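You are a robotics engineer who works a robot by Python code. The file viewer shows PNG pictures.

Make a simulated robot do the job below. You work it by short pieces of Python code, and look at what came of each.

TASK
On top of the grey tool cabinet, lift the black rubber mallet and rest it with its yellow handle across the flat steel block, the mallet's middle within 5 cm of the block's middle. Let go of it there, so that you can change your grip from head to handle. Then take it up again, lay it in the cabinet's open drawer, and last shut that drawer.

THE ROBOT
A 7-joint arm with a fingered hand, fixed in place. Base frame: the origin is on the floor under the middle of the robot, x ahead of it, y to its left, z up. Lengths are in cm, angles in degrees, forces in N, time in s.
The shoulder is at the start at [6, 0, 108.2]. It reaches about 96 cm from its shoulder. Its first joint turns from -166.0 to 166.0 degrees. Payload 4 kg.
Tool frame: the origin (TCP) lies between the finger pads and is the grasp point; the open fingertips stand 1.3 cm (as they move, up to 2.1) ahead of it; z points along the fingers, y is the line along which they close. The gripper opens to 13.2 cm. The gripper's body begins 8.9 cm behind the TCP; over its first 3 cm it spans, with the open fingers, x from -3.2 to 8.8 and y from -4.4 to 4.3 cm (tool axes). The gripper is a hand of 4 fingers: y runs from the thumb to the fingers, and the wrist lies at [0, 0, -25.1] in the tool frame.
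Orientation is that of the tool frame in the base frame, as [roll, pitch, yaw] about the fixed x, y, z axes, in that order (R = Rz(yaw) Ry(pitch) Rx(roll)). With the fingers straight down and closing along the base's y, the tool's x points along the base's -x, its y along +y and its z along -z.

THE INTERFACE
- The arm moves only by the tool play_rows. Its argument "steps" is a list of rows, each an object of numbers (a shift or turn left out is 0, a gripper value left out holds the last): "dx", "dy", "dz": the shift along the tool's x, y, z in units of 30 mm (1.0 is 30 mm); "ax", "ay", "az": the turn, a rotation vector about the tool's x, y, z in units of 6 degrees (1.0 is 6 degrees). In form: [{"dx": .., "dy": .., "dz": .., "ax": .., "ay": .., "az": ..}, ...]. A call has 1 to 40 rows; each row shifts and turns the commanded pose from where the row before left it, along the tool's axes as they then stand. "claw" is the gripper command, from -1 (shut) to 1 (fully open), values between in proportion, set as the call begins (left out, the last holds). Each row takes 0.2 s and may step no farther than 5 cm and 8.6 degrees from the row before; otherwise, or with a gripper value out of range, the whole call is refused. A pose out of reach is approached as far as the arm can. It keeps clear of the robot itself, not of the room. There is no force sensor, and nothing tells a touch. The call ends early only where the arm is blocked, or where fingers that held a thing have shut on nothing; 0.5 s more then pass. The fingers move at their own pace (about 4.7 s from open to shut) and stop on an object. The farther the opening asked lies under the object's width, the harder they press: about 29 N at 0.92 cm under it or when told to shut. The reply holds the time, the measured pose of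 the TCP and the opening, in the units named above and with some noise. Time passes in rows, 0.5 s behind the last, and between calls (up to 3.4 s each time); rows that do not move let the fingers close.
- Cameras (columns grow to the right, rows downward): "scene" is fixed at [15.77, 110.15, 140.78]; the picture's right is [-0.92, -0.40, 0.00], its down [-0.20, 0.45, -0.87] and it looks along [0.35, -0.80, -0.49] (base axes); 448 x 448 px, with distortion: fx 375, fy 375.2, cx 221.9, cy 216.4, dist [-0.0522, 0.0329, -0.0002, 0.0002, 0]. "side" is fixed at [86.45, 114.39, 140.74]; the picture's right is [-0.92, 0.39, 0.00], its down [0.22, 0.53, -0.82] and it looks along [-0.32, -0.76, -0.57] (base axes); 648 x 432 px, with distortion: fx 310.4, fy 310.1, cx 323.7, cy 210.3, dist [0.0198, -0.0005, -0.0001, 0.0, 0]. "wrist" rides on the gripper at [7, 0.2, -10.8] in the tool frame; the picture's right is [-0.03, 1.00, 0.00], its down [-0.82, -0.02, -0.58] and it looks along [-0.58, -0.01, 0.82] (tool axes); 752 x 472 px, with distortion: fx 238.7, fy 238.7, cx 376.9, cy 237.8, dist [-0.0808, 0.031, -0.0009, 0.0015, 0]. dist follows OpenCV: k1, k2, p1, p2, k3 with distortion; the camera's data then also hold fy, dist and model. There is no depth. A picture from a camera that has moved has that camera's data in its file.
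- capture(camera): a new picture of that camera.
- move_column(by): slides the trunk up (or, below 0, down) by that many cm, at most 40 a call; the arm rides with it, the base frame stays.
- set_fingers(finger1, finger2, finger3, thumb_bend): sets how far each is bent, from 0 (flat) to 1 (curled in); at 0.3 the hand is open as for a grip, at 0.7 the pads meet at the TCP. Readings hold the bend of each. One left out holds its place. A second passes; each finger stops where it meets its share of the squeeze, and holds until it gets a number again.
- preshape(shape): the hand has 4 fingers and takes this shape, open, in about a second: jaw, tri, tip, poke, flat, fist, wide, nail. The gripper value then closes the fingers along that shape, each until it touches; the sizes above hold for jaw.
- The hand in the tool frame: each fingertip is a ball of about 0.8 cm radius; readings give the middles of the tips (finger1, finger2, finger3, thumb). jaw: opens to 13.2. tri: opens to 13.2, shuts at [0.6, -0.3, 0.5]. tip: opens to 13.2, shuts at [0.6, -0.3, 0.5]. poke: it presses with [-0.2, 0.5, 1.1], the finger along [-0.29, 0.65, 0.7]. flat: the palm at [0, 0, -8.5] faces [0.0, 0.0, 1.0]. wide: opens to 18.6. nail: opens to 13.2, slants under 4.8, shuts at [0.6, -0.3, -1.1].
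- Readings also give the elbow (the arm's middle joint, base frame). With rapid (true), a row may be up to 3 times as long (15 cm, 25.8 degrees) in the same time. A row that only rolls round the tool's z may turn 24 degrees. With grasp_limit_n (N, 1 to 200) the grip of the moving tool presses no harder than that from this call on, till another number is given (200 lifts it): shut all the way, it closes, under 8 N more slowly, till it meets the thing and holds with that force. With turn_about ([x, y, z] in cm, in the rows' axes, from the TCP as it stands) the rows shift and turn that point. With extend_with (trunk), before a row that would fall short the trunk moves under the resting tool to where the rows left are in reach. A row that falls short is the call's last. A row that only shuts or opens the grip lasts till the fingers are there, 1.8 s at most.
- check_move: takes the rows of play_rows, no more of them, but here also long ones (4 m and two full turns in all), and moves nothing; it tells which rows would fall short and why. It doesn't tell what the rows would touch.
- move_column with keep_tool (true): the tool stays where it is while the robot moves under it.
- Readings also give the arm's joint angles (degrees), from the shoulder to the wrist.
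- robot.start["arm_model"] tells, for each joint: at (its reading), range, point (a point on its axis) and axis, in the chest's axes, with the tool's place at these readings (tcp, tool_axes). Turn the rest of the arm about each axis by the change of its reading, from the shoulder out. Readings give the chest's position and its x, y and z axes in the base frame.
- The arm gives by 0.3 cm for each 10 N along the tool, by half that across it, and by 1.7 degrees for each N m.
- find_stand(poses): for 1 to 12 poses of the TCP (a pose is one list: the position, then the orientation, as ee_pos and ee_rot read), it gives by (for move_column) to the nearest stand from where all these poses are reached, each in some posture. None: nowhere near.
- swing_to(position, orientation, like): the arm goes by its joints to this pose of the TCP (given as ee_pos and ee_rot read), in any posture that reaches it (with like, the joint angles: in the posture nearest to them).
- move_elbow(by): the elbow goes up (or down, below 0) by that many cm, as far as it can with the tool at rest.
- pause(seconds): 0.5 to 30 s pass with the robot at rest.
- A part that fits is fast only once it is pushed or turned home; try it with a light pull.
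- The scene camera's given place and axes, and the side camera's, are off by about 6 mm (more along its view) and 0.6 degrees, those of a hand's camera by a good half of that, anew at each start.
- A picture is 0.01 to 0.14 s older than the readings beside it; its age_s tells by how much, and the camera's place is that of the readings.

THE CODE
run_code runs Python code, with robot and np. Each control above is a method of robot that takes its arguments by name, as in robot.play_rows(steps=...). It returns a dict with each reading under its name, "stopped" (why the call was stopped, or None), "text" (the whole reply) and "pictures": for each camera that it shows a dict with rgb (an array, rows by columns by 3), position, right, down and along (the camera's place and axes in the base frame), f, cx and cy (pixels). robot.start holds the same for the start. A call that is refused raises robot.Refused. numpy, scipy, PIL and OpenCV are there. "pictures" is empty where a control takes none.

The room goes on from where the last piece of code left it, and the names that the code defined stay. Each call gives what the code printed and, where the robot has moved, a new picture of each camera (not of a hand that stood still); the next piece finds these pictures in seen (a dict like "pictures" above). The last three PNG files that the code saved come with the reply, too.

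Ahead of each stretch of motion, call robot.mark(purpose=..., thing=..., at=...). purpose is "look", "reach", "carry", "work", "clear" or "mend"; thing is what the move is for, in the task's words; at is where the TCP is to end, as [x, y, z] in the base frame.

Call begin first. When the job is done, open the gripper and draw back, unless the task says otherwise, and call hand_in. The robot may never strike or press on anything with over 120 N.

Request:
begin()

```text
The code runs in /workdir/runs/start0.
time: 0.0
ee_pos: [18.44, 36.27, 126.13]
ee_rot: [179.9, 0.1, 179.9]
finger_gap: 13.2
shape: jaw
bend: [0.3, 0.3, 0.3, 0.3]
fingertips: [[1.79, 7.43, 0.55], [-1.82, 7.38, 0.55], [-1.77, -7.46, 0.53], [1.82, -7.41, 0.51]]
joint angles: [-73.1, 3.0, -2.1, 82.5, 0.1, 94.6, -19.0]
elbow: [7.83, 5.43, 144.84]
trunk travel left (down, up): [-52.7, 6.3]
chest position: [0.01, 0.03, 108.28]
chest axes: [[1.0, 0.0, -0.0001], [0.0, 1.0, -0.0001], [0.0001, 0.0001, 1.0]]
at 0 s; pictures: scene, wrist, side
```

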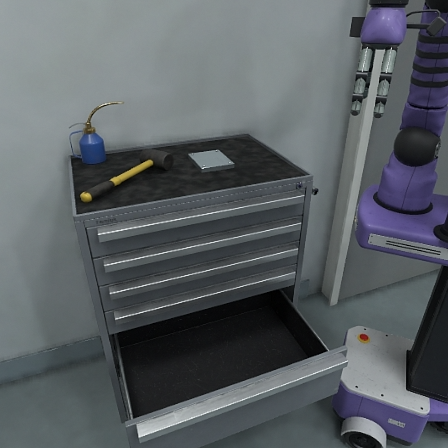

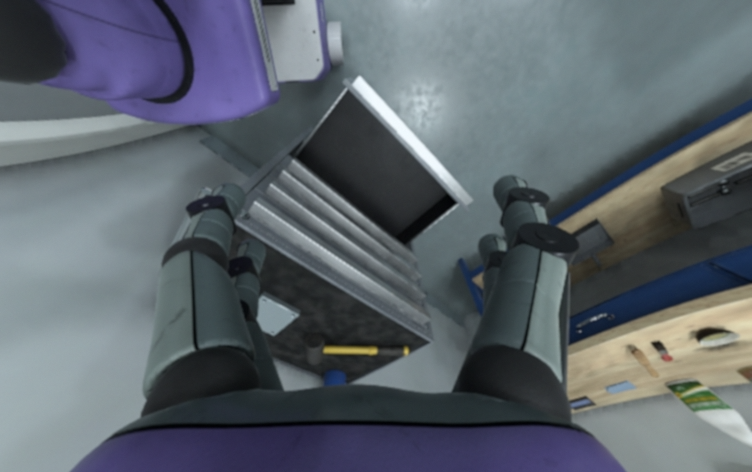

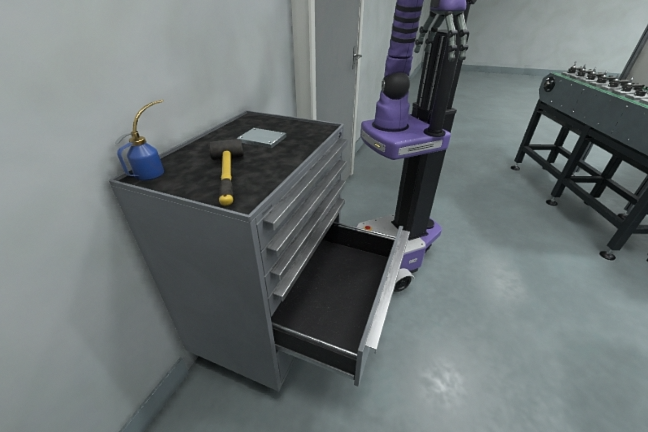

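```python
import json, cv2
from PIL import Image
S=robot.start
for k,v in S.items():
    if k!='pictures': print(k, v)
for c,p in S['pictures'].items():
    print(c,{k:(v if k!='rgb' else v.shape) for k,v in p.items()})
def crop(p,box,s,name):
    im=Image.fromarray(p['rgb']).crop(box)
    im=im.resize((im.width*s,im.height*s),Image.LANCZOS); im.save(name)
P=S['pictures']
crop(P['scene'],(50,90,330,260),5,'a.png')
crop(P['side'],(100,90,360,260),5,'b.png')
crop(P['wrist'],(200,60,500,400),4,'c.png')
```

```text
stopped None
text time: 0.0
ee_pos: [18.44, 36.27, 126.13]
ee_rot: [179.9, 0.1, 179.9]
finger_gap: 13.2
shape: jaw
bend: [0.3, 0.3, 0.3, 0.3]
fingertips: [[1.79, 7.43, 0.55], [-1.82, 7.38, 0.55], [-1.77, -7.46, 0.53], [1.82, -7.41, 0.51]]
joint angles: [-73.1, 3.0, -2.1, 82.5, 0.1, 94.6, -19.0]
elbow: [7.83, 5.43, 144.84]
trunk travel left (down, up): [-52.7, 6.3]
chest position: [0.01, 0.03, 108.28]
chest axes: [[1.0, 0.0, -0.0001], [0.0, 1.0, -0.0001], [0.0001, 0.0001, 1.0]]
time 0.0
ee_pos [18.44, 36.27, 126.13]
ee_rot [179.9, 0.1, 179.9]
finger_gap 13.2
shape jaw
bend [0.3, 0.3, 0.3, 0.3]
fingertips [[1.79, 7.43, 0.55], [-1.82, 7.38, 0.55], [-1.77, -7.46, 0.53], [1.82, -7.41, 0.51]]
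joint angles [-73.1, 3.0, -2.1, 82.5, 0.1, 94.6, -19.0]
elbow [7.83, 5.43, 144.84]
trunk travel left (down, up) [-52.7, 6.3]
chest position [0.01, 0.03, 108.28]
chest axes [[1.0, 0.0, -0.0001], [0.0, 1.0, -0.0001], [0.0001, 0.0001, 1.0]]
arm_model {'at': [-73.14, 2.96, -2.15, 82.46, 0.1, 94.59, -19.0], 'range': [[-164.0, 164.0], [-84.0, 118.0], [-147.0, 147.0], [2.0, 147.0], [-164.0, 164.0], [-115.0, 115.0], [-172.0, 172.0]], 'point': [[5.99, -0.01, -16.54], [5.99, -0.01, 0.02], [6.15, 0.54, 11.09], [7.76, 5.35, 36.74], [11.08, 15.04, 41.33], [18.37, 36.21, 43.13], [18.37, 36.21, 36.13]], 'axis': [[0.0001, 0.0001, -1.0], [-0.957, 0.29, -0.0001], [0.0149, 0.0493, 0.9987], [-0.9455, 0.3256, -0.002], [0.3244, 0.9425, 0.0801], [-0.9456, 0.3254, -0.0002], [0.0003, 0.0, -1.0]], 'slides': [False, False, False, False, False, False, False], 'tcp': [18.38, 36.21, 17.99], 'tool_axes': [[-1.0, -0.0001, -0.0003], [-0.0001, 1.0, 0.0], [0.0003, 0.0, -1.0]]}
scene {'position': array([ 15.77, 110.15, 140.78]), 'right': array([-0.9156, -0.402 ,  0.    ]), 'down': array([-0.198 ,  0.4509, -0.8703]), 'along': array([ 0.3499, -0.7969, -0.4925]), 'f': 375.0, 'cx': 221.9, 'cy': 216.4, 'fy': 375.2, 'dist': array([-0.0522,  0.0329, -0.0002,  0.0002,  0.    ]), 'model': 'radial', 'age_s': 0.034, 'rgb': (448, 448, 3)}
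wrist {'position': array([ 11.42,  36.35, 136.95]), 'right': array([2.540e-02, 9.997e-01, 4.000e-04]), 'down': array([ 0.8174, -0.021 ,  0.5757]), 'along': array([ 0.5755, -0.0144, -0.8177]), 'f': 238.7, 'cx': 376.9, 'cy': 237.8, 'fy': 238.7, 'dist': array([-0.0808,  0.031 , -0.0009,  0.0015,  0.    ]), 'model': 'radial', 'age_s': 0.024, 'rgb': (472, 752, 3)}
side {'position': array([ 86.45, 114.39, 140.74]), 'right': array([-0.922 ,  0.3872,  0.    ]), 'down': array([ 0.2212,  0.5268, -0.8207]), 'along': array([-0.3178, -0.7567, -0.5713]), 'f': 310.4, 'cx': 323.7, 'cy': 210.3, 'fy': 310.1, 'dist': array([ 0.0198, -0.0005, -0.0001,  0.    ,  0.    ]), 'model': 'radial', 'age_s': 0.047, 'rgb': (432, 648, 3)}
at 0 s; pictures: a.png, b.png, c.png
```

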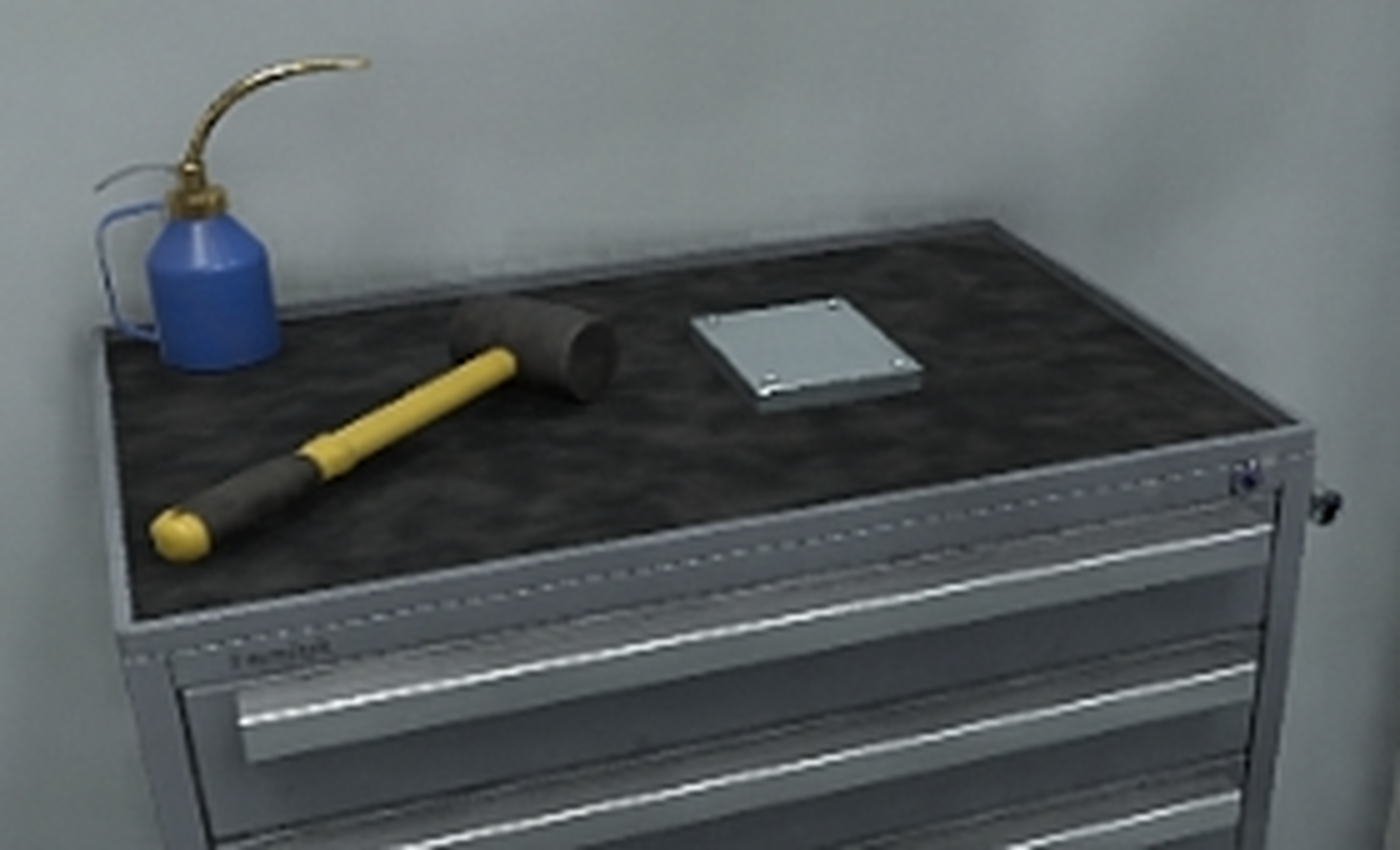

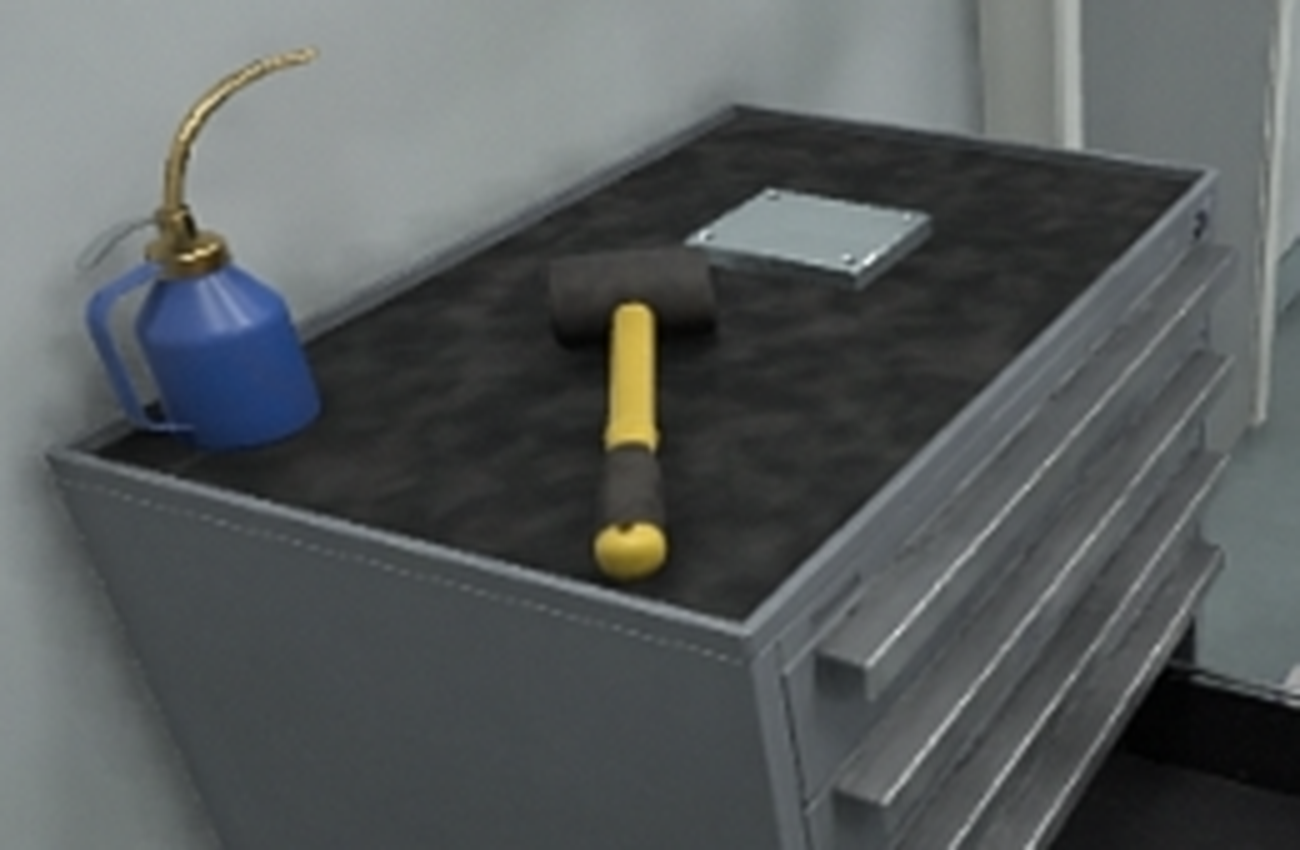

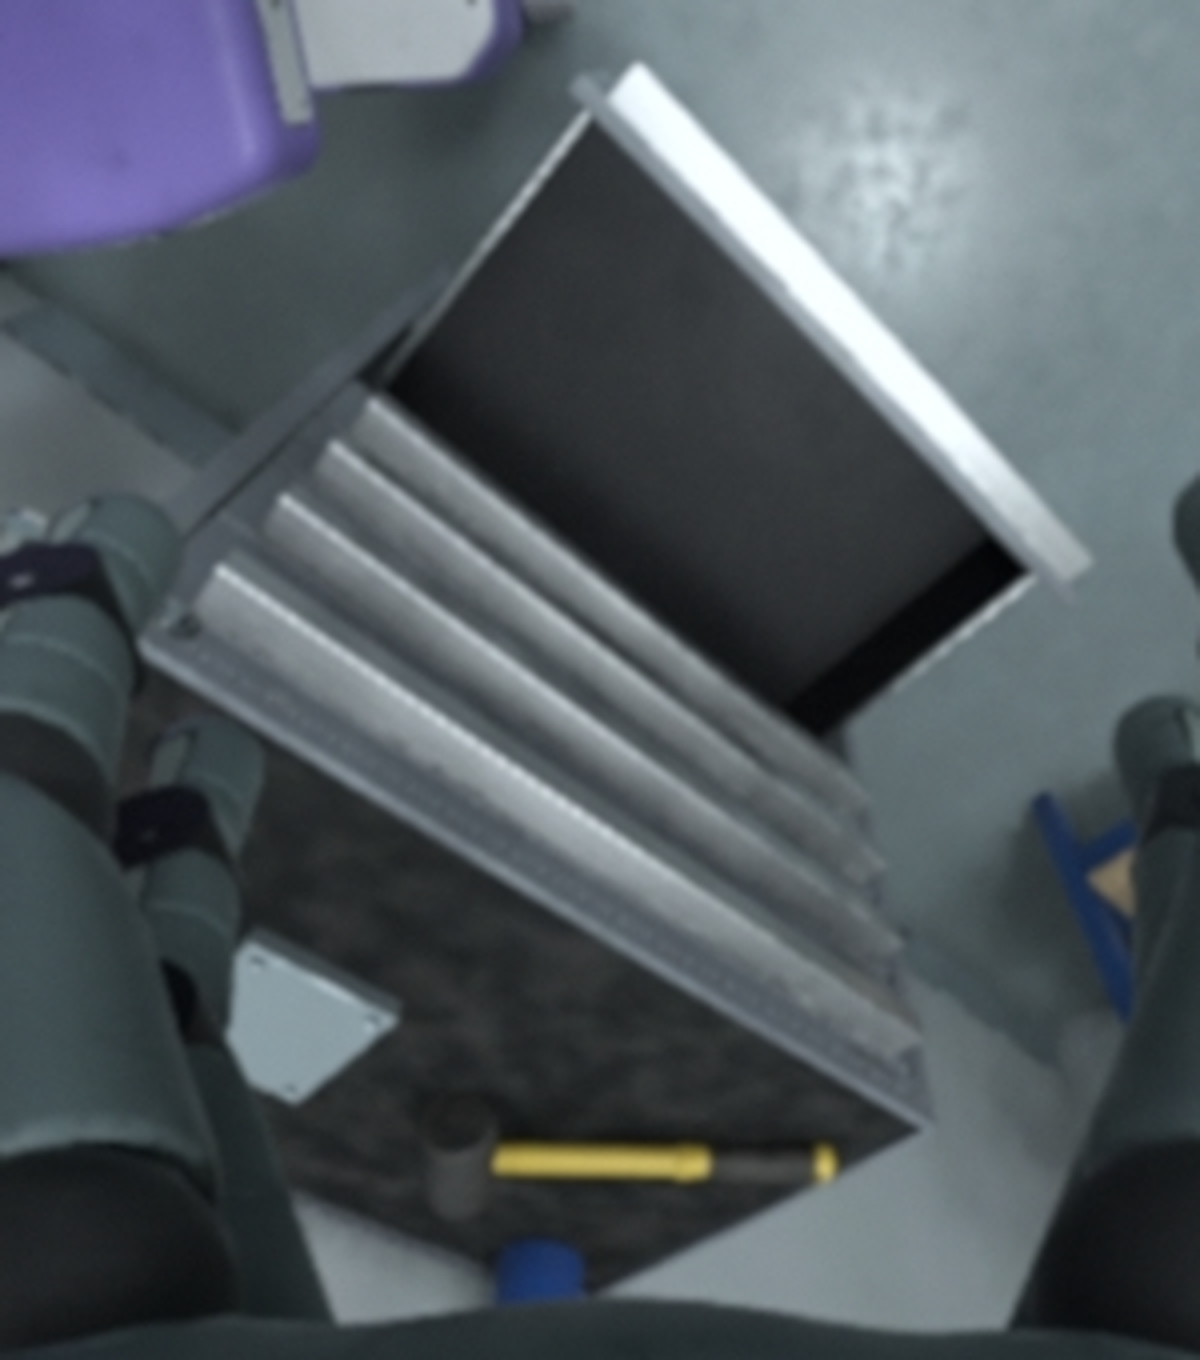

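```python
from scipy.spatial.transform import Rotation as Rot
from scipy.optimize import least_squares
np.set_printoptions(precision=2,suppress=True)
def K(p): return np.array([[p['f'],0,p['cx']],[0,p['fy'],p['cy']],[0,0,1.]])
def RC(p): return np.array([p['right'],p['down'],p['along']])
def ray(p,uv):
    n=cv2.undistortPointsIter(np.array([[uv]],float),K(p),np.array(p['dist']),None,None,(3,100,1e-9))[0,0]
    d=RC(p).T@np.array([n[0],n[1],1]); return np.array(p['position']),d/np.linalg.norm(d)
def proj(p,X):
    X=np.atleast_2d(np.array(X,float)); Y=(X-p['position'])@RC(p).T
    return cv2.projectPoints(Y,np.zeros(3),np.zeros(3),K(p),np.array(p['dist']))[0][:,0]
def tri(obs):
    A=np.zeros((3,3));b=np.zeros(3)
    for p,uv in obs:
        o,d=ray(p,uv);M=np.eye(3)-np.outer(d,d);A+=M;b+=M@o
    X=np.linalg.solve(A,b)
    return X,[np.round(proj(p,X)[0]-uv,1).tolist() for p,uv in obs]
def onz(p,uv,z):
    o,d=ray(p,uv); return o+d*(z-o[2])/d[2]
def un(box,s,uv): return (box[0]+uv[0]/s-0.5, box[1]+uv[1]/s-0.5)
A=lambda u,v:(P['scene'],un((50,90),5,(u,v)))
B=lambda u,v:(P['side'],un((100,90),5,(u,v)))
C=lambda u,v:(P['wrist'],un((200,60),4,(u,v)))
pts={'top front left':[A(120,630),B(750,632),C(930,1130)],
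'top front right':[A(1313,426),B(1216,172),C(142,645)],
'top back right':[A(991,219),B(734,103)],
'top back left':[A(98,328),B(48,455)],
'blk FL':[A(759,396),B(857,272),C(399,1020)],
'blk FR':[A(922,369),B(931,214),C(250,940)],
'blk BR':[A(840,296),B(767,188)],
'blk BL':[A(692,319),B(686,242),C(295,1105)],
'butt':[A(181,535),B(630,549),C(826,1165)],
'neck':[A(505,361),B(633,312),C(495,1160)],
'grip start':[A(315,460),B(632,450),C(710,1165)],
'spout':[A(368,63),B(316,53)],
}
for k,o in pts.items(): print(k,*tri(o))
def avg(cam,n=8):
    ims=[robot.capture(camera=cam)['pictures'][cam] for _ in range(n)]
    p=dict(ims[-1]); p['rgb']=np.mean([i['rgb'].astype(float) for i in ims],0).round().astype(np.uint8); return p
crop(P['scene'],(90,260,380,448),5,'a.png')
crop(P['side'],(250,190,450,400),5,'b.png')
```

```text
top front left [79.86 52.   96.63] [[3.2, -1.1], [-1.2, 2.2], [1.4, 0.9]]
top front right [33.12  8.17 98.64] [[-3.4, -2.4], [1.6, 1.4], [-2.8, -2.6]]
top back right [ 64.42 -26.02  97.65] [[0.2, -2.3], [0.5, 2.1]]
top back left [112.17  20.32  96.92] [[0.1, -1.4], [0.6, 1.7]]
blk FL [64.21 14.28 97.52] [[1.6, -1.9], [0.0, 2.3], [0.5, 1.1]]
blk FR [56.44  6.45 97.64] [[2.1, -1.7], [0.1, 2.6], [0.4, 2.2]]
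blk BR [66.62 -2.09 98.45] [[0.2, -2.0], [0.4, 1.8]]
blk BL [74.19  4.2  97.6 ] [[1.7, -1.5], [-0.2, 2.0], [0.7, 0.9]]
butt [83.73 43.72 97.27] [[1.4, -1.2], [0.6, 2.5], [0.1, 1.3]]
neck [79.67 18.47 98.87] [[1.7, -1.8], [0.2, 2.7], [0.4, 1.3]]
grip start [82.13 34.54 98.01] [[1.0, -0.9], [0.6, 2.1], [-0.1, 1.4]]
spout [ 93.54  11.46 114.64] [[-0.0, -2.2], [0.8, 2.4]]
at 0 s; pictures: a.png, b.png
```

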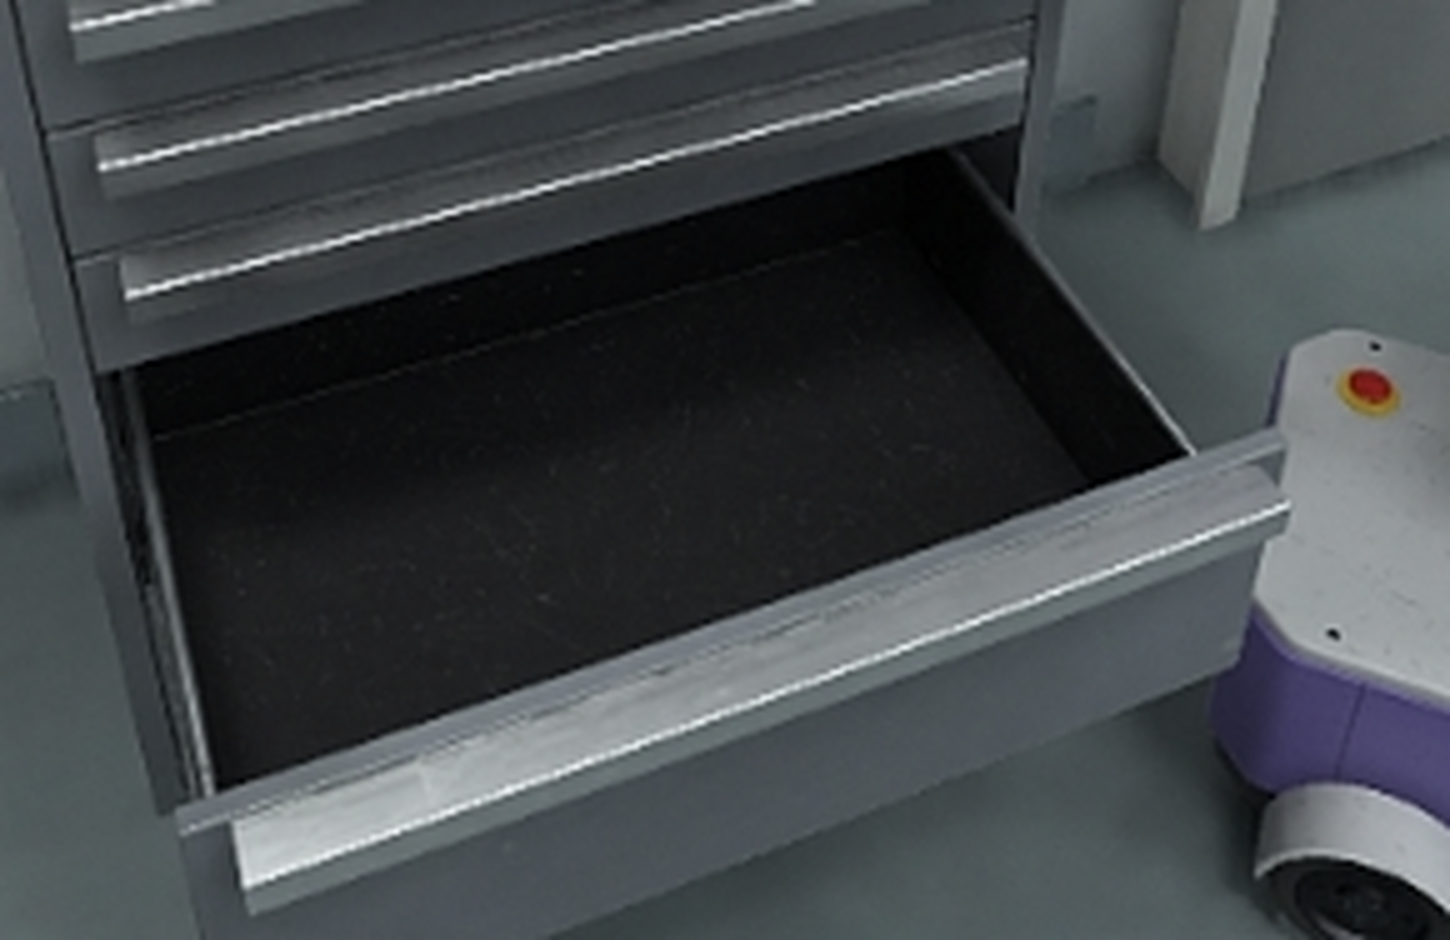

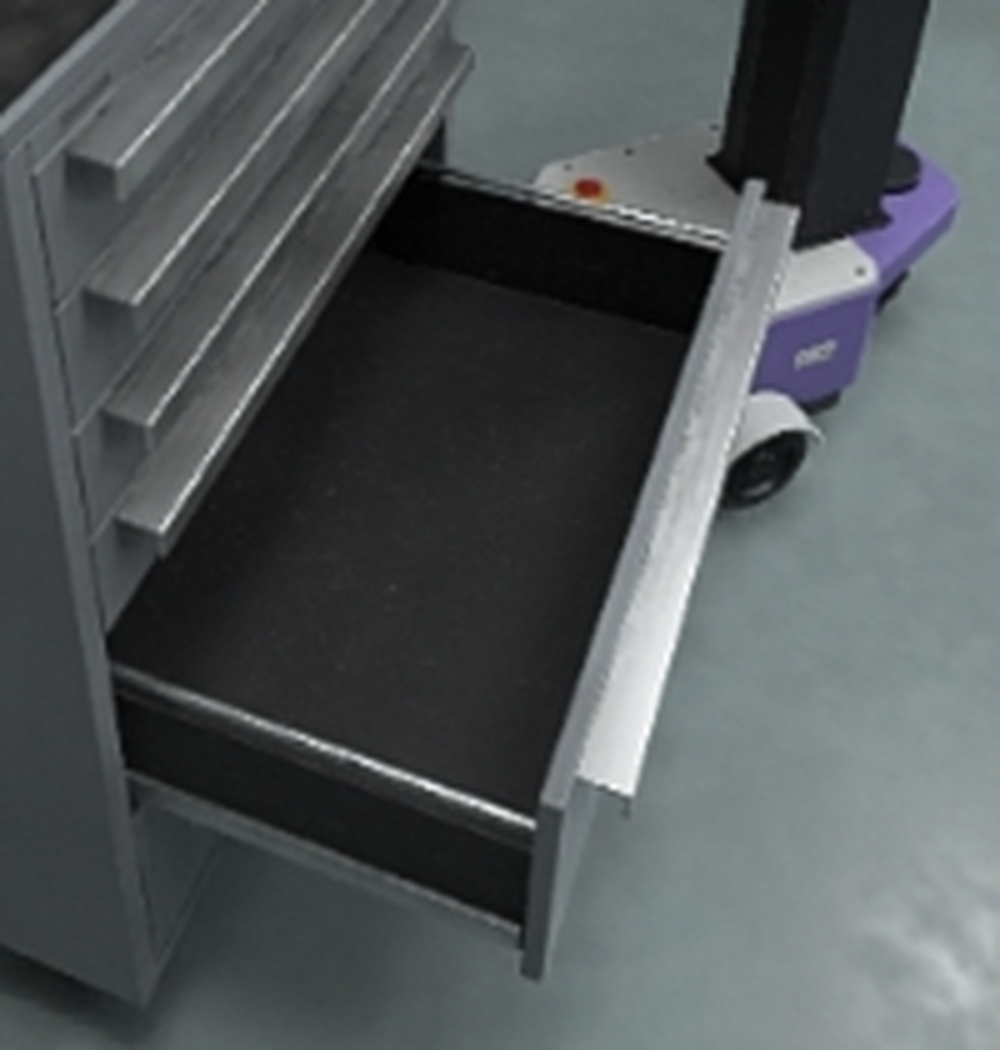

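```python
A2=lambda u,v:(P['scene'],un((90,260),5,(u,v)))
B2=lambda u,v:(P['side'],un((250,190),5,(u,v)))
pts.update({
'dr front top L outer':[A2(181,832),B2(562,808),C(1073,600)],
'dr front top R outer':[A2(1286,441),B2(766,183),C(585,72)],
'dr handle L outer':[A2(247,888),B2(633,795),C(1095,563)],
'dr handle R outer':[A2(1290,505),B2(799,209),C(641,61)],
'h4 L':[A2(127,298),B2(162,533),C(873,803)],
'h4 R':[A2(1026,62),B2(472,50),C(374,396)],
'h3 L':[A2(100,168),B2(148,420),C(886,866)],
'h2 L':[A2(72,29),B2(134,301),C(903,943)],
'h1 L':[A(240,722),B(866,664),C(921,1043)],
'h1 R':[A(1273,526),B(1234,251),C(221,566)],
'h2 R':[A(1256,665),B(1231,361),C(284,496)],
'h3 R':[A(1241,794),B(1227,458),C(333,443)],
})
for k,o in pts.items(): print(k,*tri(o))
PA={c:avg(c) for c in ['scene','side','wrist']}
def cropg(p,box,s,name,g=0.6,marks=None):
    a=(255*(p['rgb']/255.)**g).astype(np.uint8)
    im=Image.fromarray(a).crop(box)
    im=np.array(im.resize((im.width*s,im.height*s),Image.BICUBIC))
    if marks is not None:
        for uv in marks:
            cv2.circle(im,(int(round((uv[0]+.5-box[0])*s)),int(round((uv[1]+.5-box[1])*s))),2,(255,0,0),-1)
    Image.fromarray(im).save(name)
cropg(PA['scene'],(70,135,245,215),8,'a.png')
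cropg(PA['side'],(195,115,300,215),10,'b.png')
cropg(PA['wrist'],(245,285,440,395),7,'c.png')
```

```text
top front left [79.86 52.   96.63] [[3.2, -1.1], [-1.2, 2.2], [1.4, 0.9]]
top front right [33.12  8.17 98.64] [[-3.4, -2.4], [1.6, 1.4], [-2.8, -2.6]]
top back right [ 64.42 -26.02  97.65] [[0.2, -2.3], [0.5, 2.1]]
top back left [112.17  20.32  96.92] [[0.1, -1.4], [0.6, 1.7]]
blk FL [64.21 14.28 97.52] [[1.6, -1.9], [0.0, 2.3], [0.5, 1.1]]
blk FR [56.44  6.45 97.64] [[2.1, -1.7], [0.1, 2.6], [0.4, 2.2]]
blk BR [66.62 -2.09 98.45] [[0.2, -2.0], [0.4, 1.8]]
blk BL [74.19  4.2  97.6 ] [[1.7, -1.5], [-0.2, 2.0], [0.7, 0.9]]
butt [83.73 43.72 97.27] [[1.4, -1.2], [0.6, 2.5], [0.1, 1.3]]
neck [79.67 18.47 98.87] [[1.7, -1.8], [0.2, 2.7], [0.4, 1.3]]
grip start [82.13 34.54 98.01] [[1.0, -0.9], [0.6, 2.1], [-0.1, 1.4]]
spout [ 93.54  11.46 114.64] [[-0.0, -2.2], [0.8, 2.4]]
dr front top L outer [56.81 71.52 54.66] [[3.3, -1.1], [-1.5, 1.2], [1.4, 0.3]]
dr front top R outer [12.17 27.56 55.96] [[2.5, -1.1], [-0.3, 0.9], [0.8, 1.5]]
dr handle L outer [52.55 72.62 54.95] [[2.4, -1.5], [-0.9, 1.2], [1.1, 0.0]]
dr handle R outer [11.48 31.62 55.65] [[2.2, -1.8], [-0.3, 1.2], [0.8, 0.9]]
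h4 L [74.   51.36 64.31] [[1.7, -1.5], [-0.4, 1.4], [0.6, 0.1]]
h4 R [32.73 10.19 64.56] [[2.1, -1.1], [0.2, 1.3], [0.3, 1.9]]
h3 L [73.96 51.22 73.72] [[2.5, -1.4], [-0.1, 2.2], [0.5, 0.9]]
h2 L [73.99 51.28 83.  ] [[2.6, -1.3], [-0.1, 2.3], [0.6, 1.1]]
h1 L [74.21 51.26 92.54] [[2.3, -1.7], [-0.6, 2.1], [1.0, 0.5]]
h1 R [32.91 10.27 92.85] [[1.6, -1.3], [0.2, 1.6], [0.2, 2.0]]
h2 R [32.86 10.25 83.4 ] [[1.7, -1.1], [-0.1, 1.2], [0.6, 1.4]]
h3 R [32.81 10.23 74.09] [[1.8, -1.5], [-0.1, 1.3], [0.7, 1.1]]
at 0 s; pictures: a.png, b.png, c.png
```

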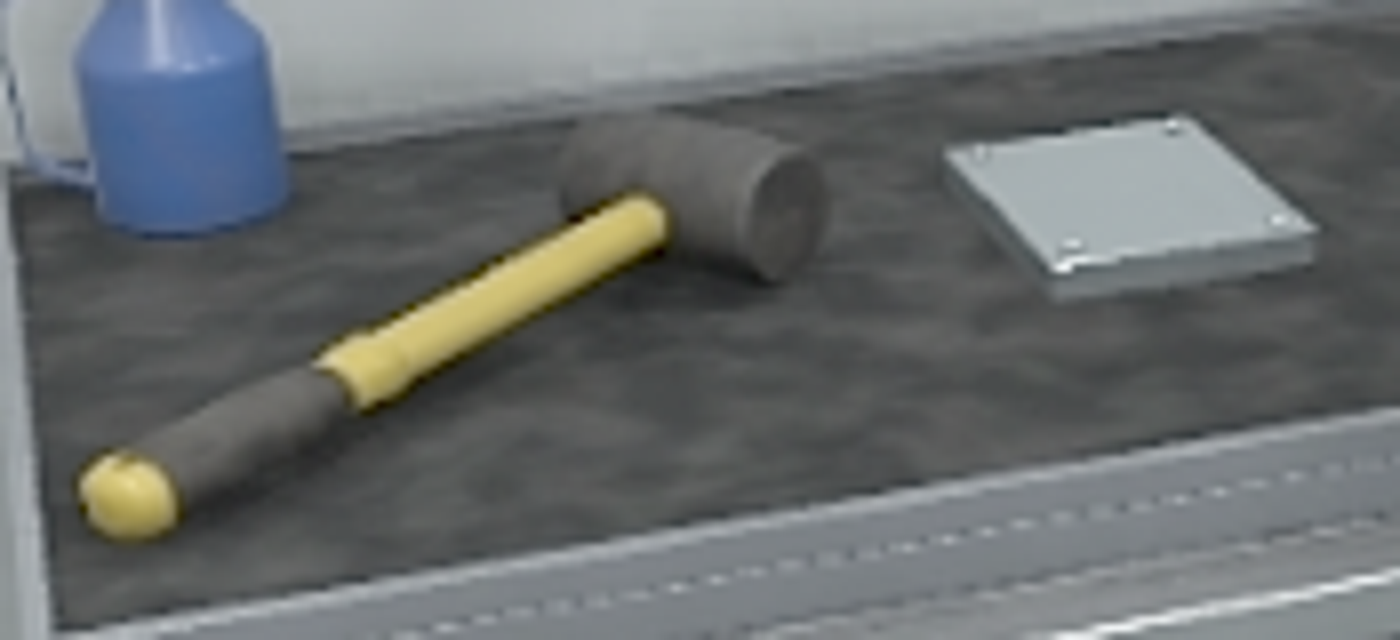

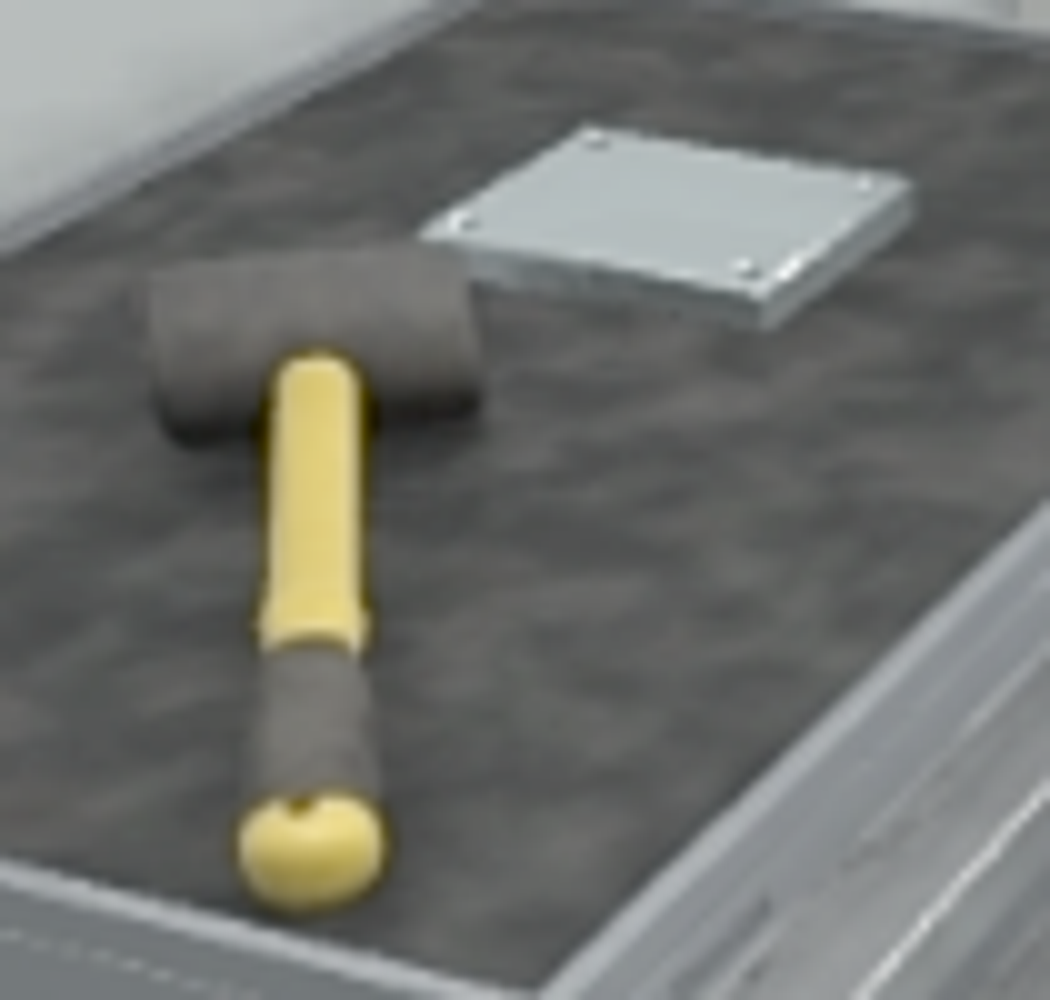

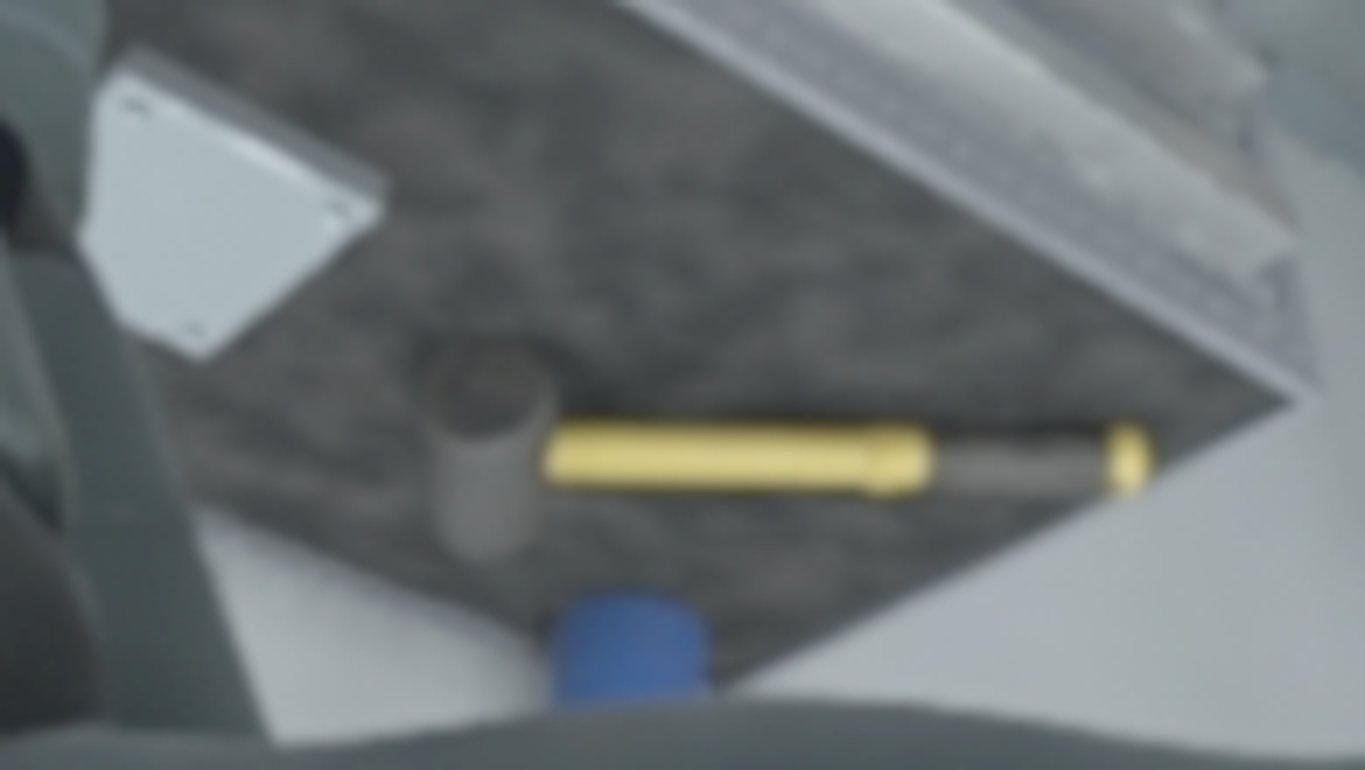

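```python
A3=lambda u,v:(P['scene'],un((70,135),8,(u,v)))
B3=lambda u,v:(P['side'],un((195,115),10,(u,v)))
C3=lambda u,v:(P['wrist'],un((245,285),7,(u,v)))
pts['top front right']=pts['top front right'][:2]
pts.update({'blk FL':[A3(1056,274),B3(765,296),C3(386,210)],
'blk FR':[A3(1318,229),B3(915,180),C3(122,66)],
'blk BR':[A3(1185,114),B3(585,125)],
'blk BL':[A3(942,151),B3(415,237),C3(203,363)],
'hole FL':[A3(1071,246),B3(750,268),C3(335,211)],
'hole FR':[A3(1279,219),B3(868,183),C3(137,105)],
'hole BR':[A3(1173,127),B3(596,141)],
'hole BL':[A3(980,153),B3(464,221),C3(194,329)],
'head near face':[A3(790,216),C3(489,385)],
})
for c in P: P[c]['name']=c
def adj(p,x):
    q=dict(p); R0=RC(p); R=Rot.from_rotvec(np.radians(x[3:6])).as_matrix()@R0
    q['position']=np.array(p['position'])+R0.T@x[:3]; q['right'],q['down'],q['along']=R; return q
names=list(pts); cams=['scene','side','wrist']
def BA(pts,extra=None):
    names=list(pts)
    X0=np.array([tri(pts[k])[0] for k in names])
    def res(x):
        cx={c:x[6*i:6*i+6] for i,c in enumerate(cams)}
        th=x[18]; X=dict(zip(names,x[19:].reshape(-1,3))); r=[]
        for c in cams:
            s=0.55 if c=='wrist' else 1
            r+=list(cx[c]/(s*np.array([.4,.4,.7,.4,.4,.4])))
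        for k in names:
            w=1.0 if k in('butt','neck','grip start','head near face','spout') else 0.4
            for p,uv in pts[k]: r+=list((proj(adj(p,cx[p['name']]),X[k])[0]-uv)/w)
        U=np.array([np.cos(th),np.sin(th),0]);V=np.array([-np.sin(th),np.cos(th),0]);Z=np.array([0,0,1.])
        def same(ks,d,s=0.1):
            v=np.array([X[k]@d for k in ks]); return list((v-v.mean())/s)
        r+=same(['top front left','top front right','top back left','top back right'],Z)
        r+=same(['blk FL','blk FR','blk BL','blk BR'],Z)+same(['hole FL','hole FR','hole BL','hole BR'],Z)
        for i in '1234': r+=same([f'h{i} L',f'h{i} R'],Z)
        r+=same([f'h{i} {s}' for i in '1234' for s in 'LR'],V)
        for s in 'LR': r+=same([f'h{i} {s}' for i in '1234']+[f'dr handle {s} outer'],U)
        for n in ['dr handle','dr front top']:
            for d in (V,Z): r+=same([n+' L outer',n+' R outer'],d)
        r+=same(['top front left','top front right'],V)+same(['top back left','top back right'],V)
        r+=same(['top front left','top back left'],U)+same(['top front right','top back right'],U)
        if extra:
            for p,uv,Xk,w in extra: r+=list((proj(adj(p,cx[p['name']]),Xk)[0]-uv)/w)
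        return np.array(r)
    x0=np.r_[np.zeros(18),np.radians(44.5),X0.ravel()]
    s=least_squares(res,x0,loss='soft_l1',f_scale=1.5)
    x=s.x; return {c:x[6*i:6*i+6] for i,c in enumerate(cams)},x[18],dict(zip(names,x[19:].reshape(-1,3)))
CX,th,X=BA(pts)
print(CX,np.degrees(th))
U=np.array([np.cos(th),np.sin(th),0]);V=np.array([-np.sin(th),np.cos(th),0])
for k in X: print(k,X[k],'uv',np.array([X[k]@U,X[k]@V]),[np.round(proj(adj(p,CX[p['name']]),X[k])[0]-uv,1).tolist() for p,uv in pts[k]])
def Rof(r): return Rot.from_euler('xyz',r['ee_rot'],degrees=True).as_matrix()
def tips(r): return np.array(r['ee_pos'])+np.array(r['fingertips'])@Rof(r).T
cropg(PA['scene'],(335,40,410,130),10,'a.png',marks=proj(adj(P['scene'],CX['scene']),tips(S)))
cropg(PA['side'],(405,0,490,80),10,'b.png',marks=proj(adj(P['side'],CX['side']),tips(S)))
cropg(PA['wrist'],(170,150,570,300),3,'c.png',marks=proj(adj(P['wrist'],CX['wrist']),tips(S)))
```

```text
{'scene': array([ 0.25, -0.05, -0.14, -0.15, -0.15, -0.24]), 'side': array([-0.27,  0.23,  0.68,  0.23, -0.12, -0.25]), 'wrist': array([ 0.06,  0.04, -0.18,  0.28, -0.28,  0.09])} 44.90162314237153
top front left [79.72 52.31 96.95] uv [ 93.39 -19.22] [[0.6, 0.2], [-0.8, -0.2], [0.8, -0.1]]
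top front right [32.01  4.74 96.96] uv [ 26.02 -19.24] [[0.0, 0.2], [-0.0, -0.1]]
top back right [ 64.09 -27.46  96.95] uv [ 26.01 -64.69] [[0.2, -0.3], [-0.2, 0.5]]
top back left [111.84  20.06  96.92] uv [ 93.38 -64.74] [[-0.4, 0.2], [0.2, -0.4]]
blk FL [64.01 14.69 97.67] uv [ 55.7  -34.78] [[-0.5, -0.6], [0.2, -0.2], [-0.0, -0.5]]
blk FR [56.16  6.75 97.66] uv [ 44.54 -34.87] [[0.2, 0.0], [0.2, 0.2], [-0.0, 0.5]]
blk BR [66.34 -3.25 97.78] uv [ 44.7  -49.13] [[0.2, 0.1], [-0.2, 0.4]]
blk BL [74.18  4.54 97.71] uv [ 55.75 -49.14] [[-0.1, -0.2], [-0.3, -0.4], [0.2, -1.0]]
butt [83.56 43.93 97.56] uv [ 90.2  -27.86] [[-0.7, 0.1], [0.6, 0.0], [-0.8, 0.1]]
neck [79.4  18.81 99.09] uv [ 69.52 -42.73] [[-0.2, -0.5], [0.2, 0.3], [-0.1, -0.2]]
grip start [81.93 34.8  98.26] uv [ 82.6  -33.19] [[-1.0, 0.4], [0.6, -0.3], [-0.8, 0.1]]
spout [ 93.31  10.72 114.38] uv [ 73.66 -58.27] [[0.0, -0.1], [0.0, 0.1]]
dr front top L outer [56.97 71.89 55.27] uv [91.1  10.71] [[0.3, 0.1], [-0.1, -0.2], [1.2, 0.4]]
dr front top R outer [12.28 27.5  55.35] uv [28.11 10.81] [[0.4, 0.5], [-0.5, -0.1], [-0.2, 0.5]]
dr handle L outer [52.77 72.81 55.17] uv [88.77 14.32] [[-0.1, -0.1], [-0.1, 0.0], [0.1, -0.2]]
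dr handle R outer [11.58 31.72 55.18] uv [30.59 14.29] [[0.1, -0.1], [-0.1, 0.1], [0.2, -0.0]]
h4 L [74.02 51.52 64.55] uv [ 88.8  -15.76] [[-0.3, -0.2], [-0.0, 0.1], [-0.4, -0.7]]
h4 R [32.81 10.42 64.49] uv [ 30.59 -15.77] [[0.1, 0.2], [0.3, -0.2], [-0.1, 0.6]]
h3 L [74.01 51.48 74.02] uv [ 88.76 -15.78] [[0.1, -0.1], [0.1, 0.7], [-0.2, 0.3]]
h2 L [74.01 51.51 83.3 ] uv [ 88.78 -15.75] [[0.1, -0.1], [0.1, 0.4], [-0.2, 0.4]]
h1 L [74.1  51.5  92.76] uv [ 88.84 -15.83] [[0.1, -0.2], [-0.0, -0.0], [0.2, -0.7]]
h1 R [32.85 10.44 92.72] uv [ 30.64 -15.8 ] [[-0.5, 0.2], [0.4, -0.4], [-0.2, -0.1]]
h2 R [32.85 10.4  83.3 ] uv [ 30.61 -15.82] [[-0.2, 0.2], [0.0, -0.7], [0.1, -0.2]]
h3 R [32.85 10.41 73.98] uv [ 30.61 -15.81] [[-0.2, -0.2], [-0.0, -0.3], [0.2, -0.3]]
hole FL [64.08 12.73 97.85] uv [ 54.37 -36.22] [[0.2, 0.2], [-0.1, 0.1], [0.0, 0.1]]
hole FR [57.93  6.78 97.83] uv [ 45.82 -36.09] [[-0.1, 0.0], [0.3, 0.2], [-0.1, 0.1]]
hole BR [66.22 -1.52 97.84] uv [ 45.83 -47.82] [[0.0, -0.1], [0.0, 0.1]]
hole BL [72.28  4.66 97.82] uv [ 54.48 -47.72] [[0.0, 0.1], [0.2, 0.3], [-0.1, 0.5]]
head near face [73.93 17.15 99.18] uv [ 64.47 -40.03] [[0.1, 0.2], [-0.0, 0.1]]
at 0 s; pictures: a.png, b.png, c.png
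```

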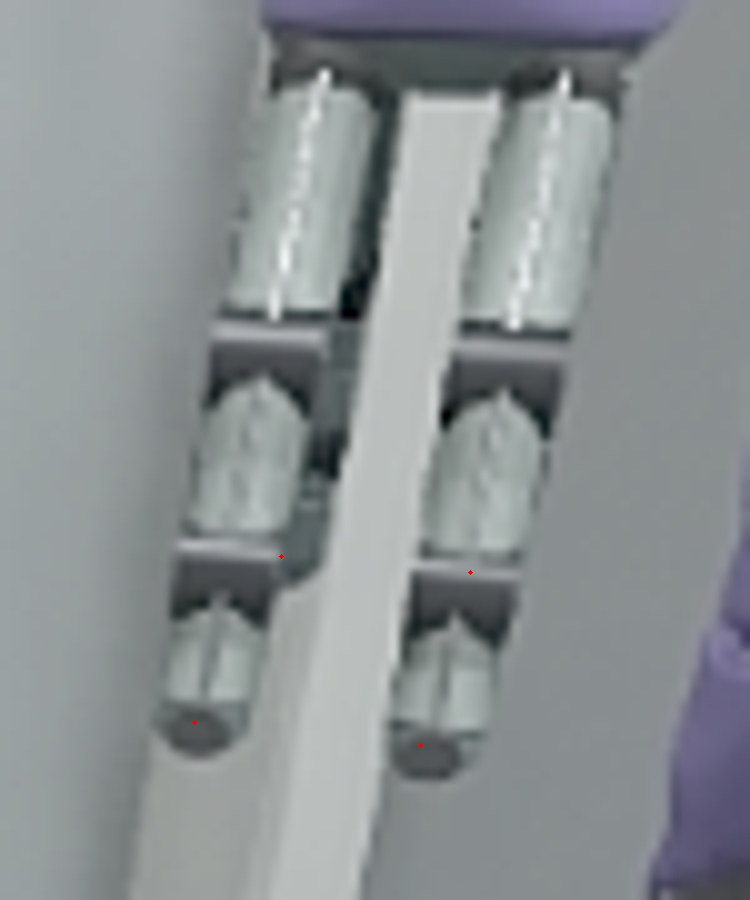

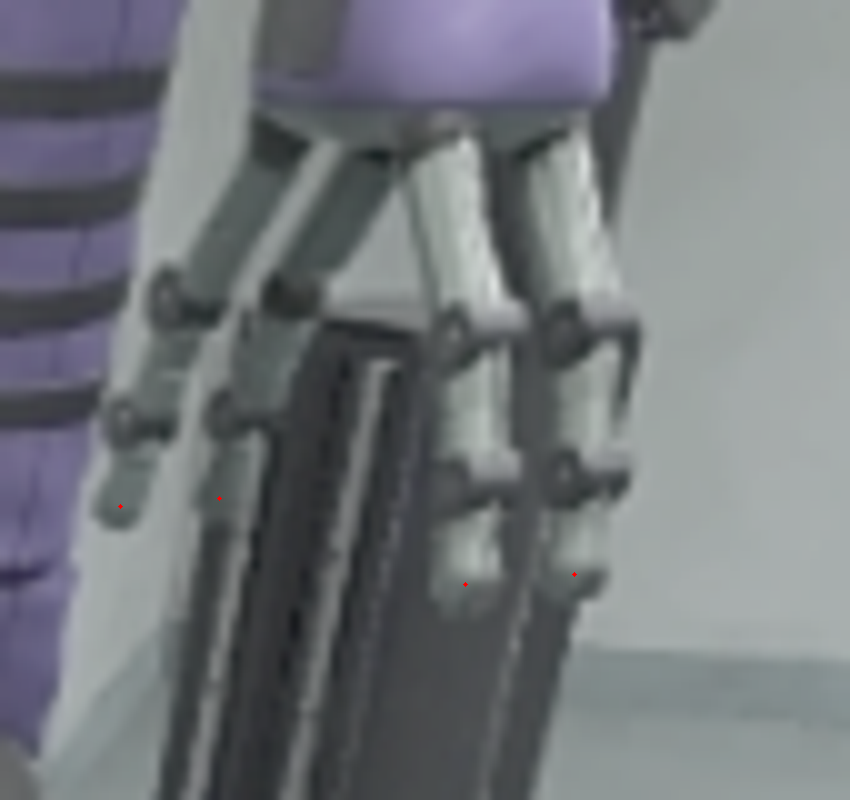

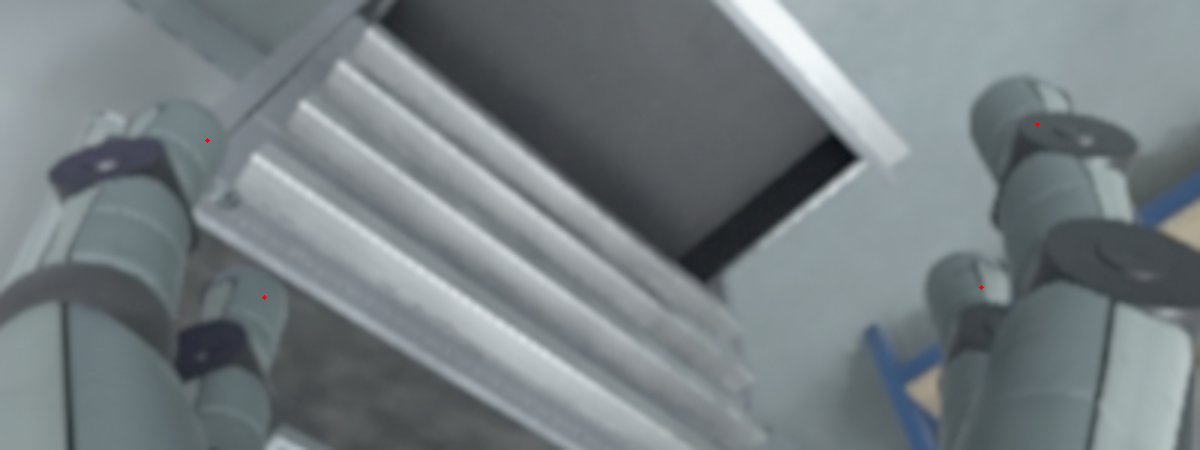

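```python
T0=tips(S)
W=lambda u,v:un((170,150),3,(u,v))
extra=[(P['wrist'],W(1020,123),T0[0],1.5),(P['wrist'],W(966,293),T0[1],1.5),(P['wrist'],W(249,305),T0[2],1.5),(P['wrist'],W(183,147),T0[3],1.5),
(P['scene'],un((335,40),10,(432,742)),T0[0],.8),(P['scene'],un((335,40),10,(202,717)),T0[1],.8),
(P['side'],un((405,0),10,(575,574)),T0[0],.8),(P['side'],un((405,0),10,(465,586)),T0[1],.8),(P['side'],un((405,0),10,(120,505)),T0[2],.8)]
CX,th,X=BA(pts,extra)
print(CX,np.degrees(th))
U=np.array([np.cos(th),np.sin(th),0]);V=np.array([-np.sin(th),np.cos(th),0]);Z=np.array([0,0,1.])
uvz=lambda x:np.array([x@U,x@V,x[2]])
for k in X: print(k,X[k],uvz(X[k]))
Q={c:adj(PA[c],CX[c]) for c in cams}
def T(obs): return tri([(adj(p,CX[p['name']]),uv) for p,uv in obs])
print('blk bottom FL',T([A3(1057,303),B3(767,330),C3(388,178)]))
print('blk bottom FR',T([A3(1317,261),B3(914,212),C3(137,44)]))
def onplane(p,uv,n,d):
    o,r=ray(p,uv); return o+r*(d-o@n)/(r@n)
# drawer side wall top edges
for nm,o in {'R wall front':[A2(1192,455),B2(726,245),C(592,112)],'L wall front':[A2(212,795),B2(538,826),C(1033,575)]}.items():
    x,e=T(o);print(nm,uvz(x),e)
cropg(PA['scene'],(90,260,380,448),5,'a.png',g=0.45)
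cropg(PA['side'],(250,190,450,400),5,'b.png',g=0.45)
cropg(PA['wrist'],(270,65,490,265),5,'c.png',g=0.5)
```

```text
{'scene': array([ 0.08, -0.05, -0.06, -0.1 , -0.19, -0.24]), 'side': array([-0.27,  0.21,  0.79,  0.26, -0.21, -0.2 ]), 'wrist': array([ 0.42, -0.07, -0.09,  0.36, -0.22,  0.06])} 44.862340619340884
top front left [79.6  52.5  96.99] [ 93.45 -18.94  96.99]
top front right [32.03  5.12 97.  ] [ 26.31 -18.96  97.  ]
top back right [ 63.96 -26.97  96.97] [ 26.31 -64.23  96.97]
top back left [111.57  20.36  96.93] [ 93.44 -64.27  96.93]
blk FL [63.93 15.   97.68] [ 55.89 -34.46  97.68]
blk FR [56.1   7.08 97.67] [ 44.76 -34.55  97.67]
blk BR [66.24 -2.87 97.79] [ 44.92 -48.76  97.79]
blk BL [74.05  4.87 97.72] [ 55.93 -48.79  97.72]
butt [83.42 44.17 97.6 ] [ 90.28 -27.54  97.6 ]
neck [79.27 19.11 99.11] [ 69.67 -42.37  99.11]
grip start [81.8  35.07 98.3 ] [ 82.72 -32.85  98.3 ]
spout [ 93.14  11.01 114.31] [ 73.79 -57.9  114.31]
dr front top L outer [56.9  72.06 55.51] [91.16 10.94 55.51]
dr front top R outer [12.35 27.85 55.59] [28.4  11.03 55.59]
dr handle L outer [52.72 72.97 55.4 ] [88.84 14.53 55.4 ]
dr handle R outer [11.65 32.05 55.41] [30.87 14.5  55.41]
h4 L [73.9  51.74 64.71] [ 88.87 -15.45  64.71]
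h4 R [32.79 10.8  64.65] [ 30.86 -15.47  64.65]
h3 L [73.89 51.69 74.15] [ 88.84 -15.48  74.15]
h2 L [73.89 51.72 83.39] [ 88.86 -15.46  83.39]
h1 L [73.99 51.71 92.83] [ 88.92 -15.54  92.83]
h1 R [32.82 10.82 92.77] [ 30.89 -15.49  92.77]
h2 R [32.83 10.78 83.39] [ 30.88 -15.52  83.39]
h3 R [32.83 10.79 74.1 ] [ 30.88 -15.51  74.1 ]
hole FL [63.99 13.05 97.87] [ 54.56 -35.89  97.87]
hole FR [57.86  7.11 97.84] [ 46.03 -35.78  97.84]
hole BR [66.11 -1.14 97.84] [ 46.05 -47.45  97.84]
hole BL [72.17  4.99 97.83] [ 54.67 -47.37  97.83]
head near face [73.81 17.47 99.21] [ 64.64 -39.69  99.21]
blk bottom FL (array([63.95, 14.7 , 96.26]), [[-0.2, -0.2], [0.1, 0.0], [-0.1, -0.2]])
blk bottom FR (array([56.23,  7.06, 96.4 ]), [[-0.0, -0.3], [0.2, 0.4], [-0.2, 0.2]])
R wall front [31.04  8.36 50.88] [[3.6, 4.7], [-1.2, -2.2], [0.6, 4.0]]
L wall front [89.38  8.54 51.06] [[2.2, 6.8], [-2.3, -3.5], [0.5, 2.3]]
at 0 s; pictures: a.png, b.png, c.png
```

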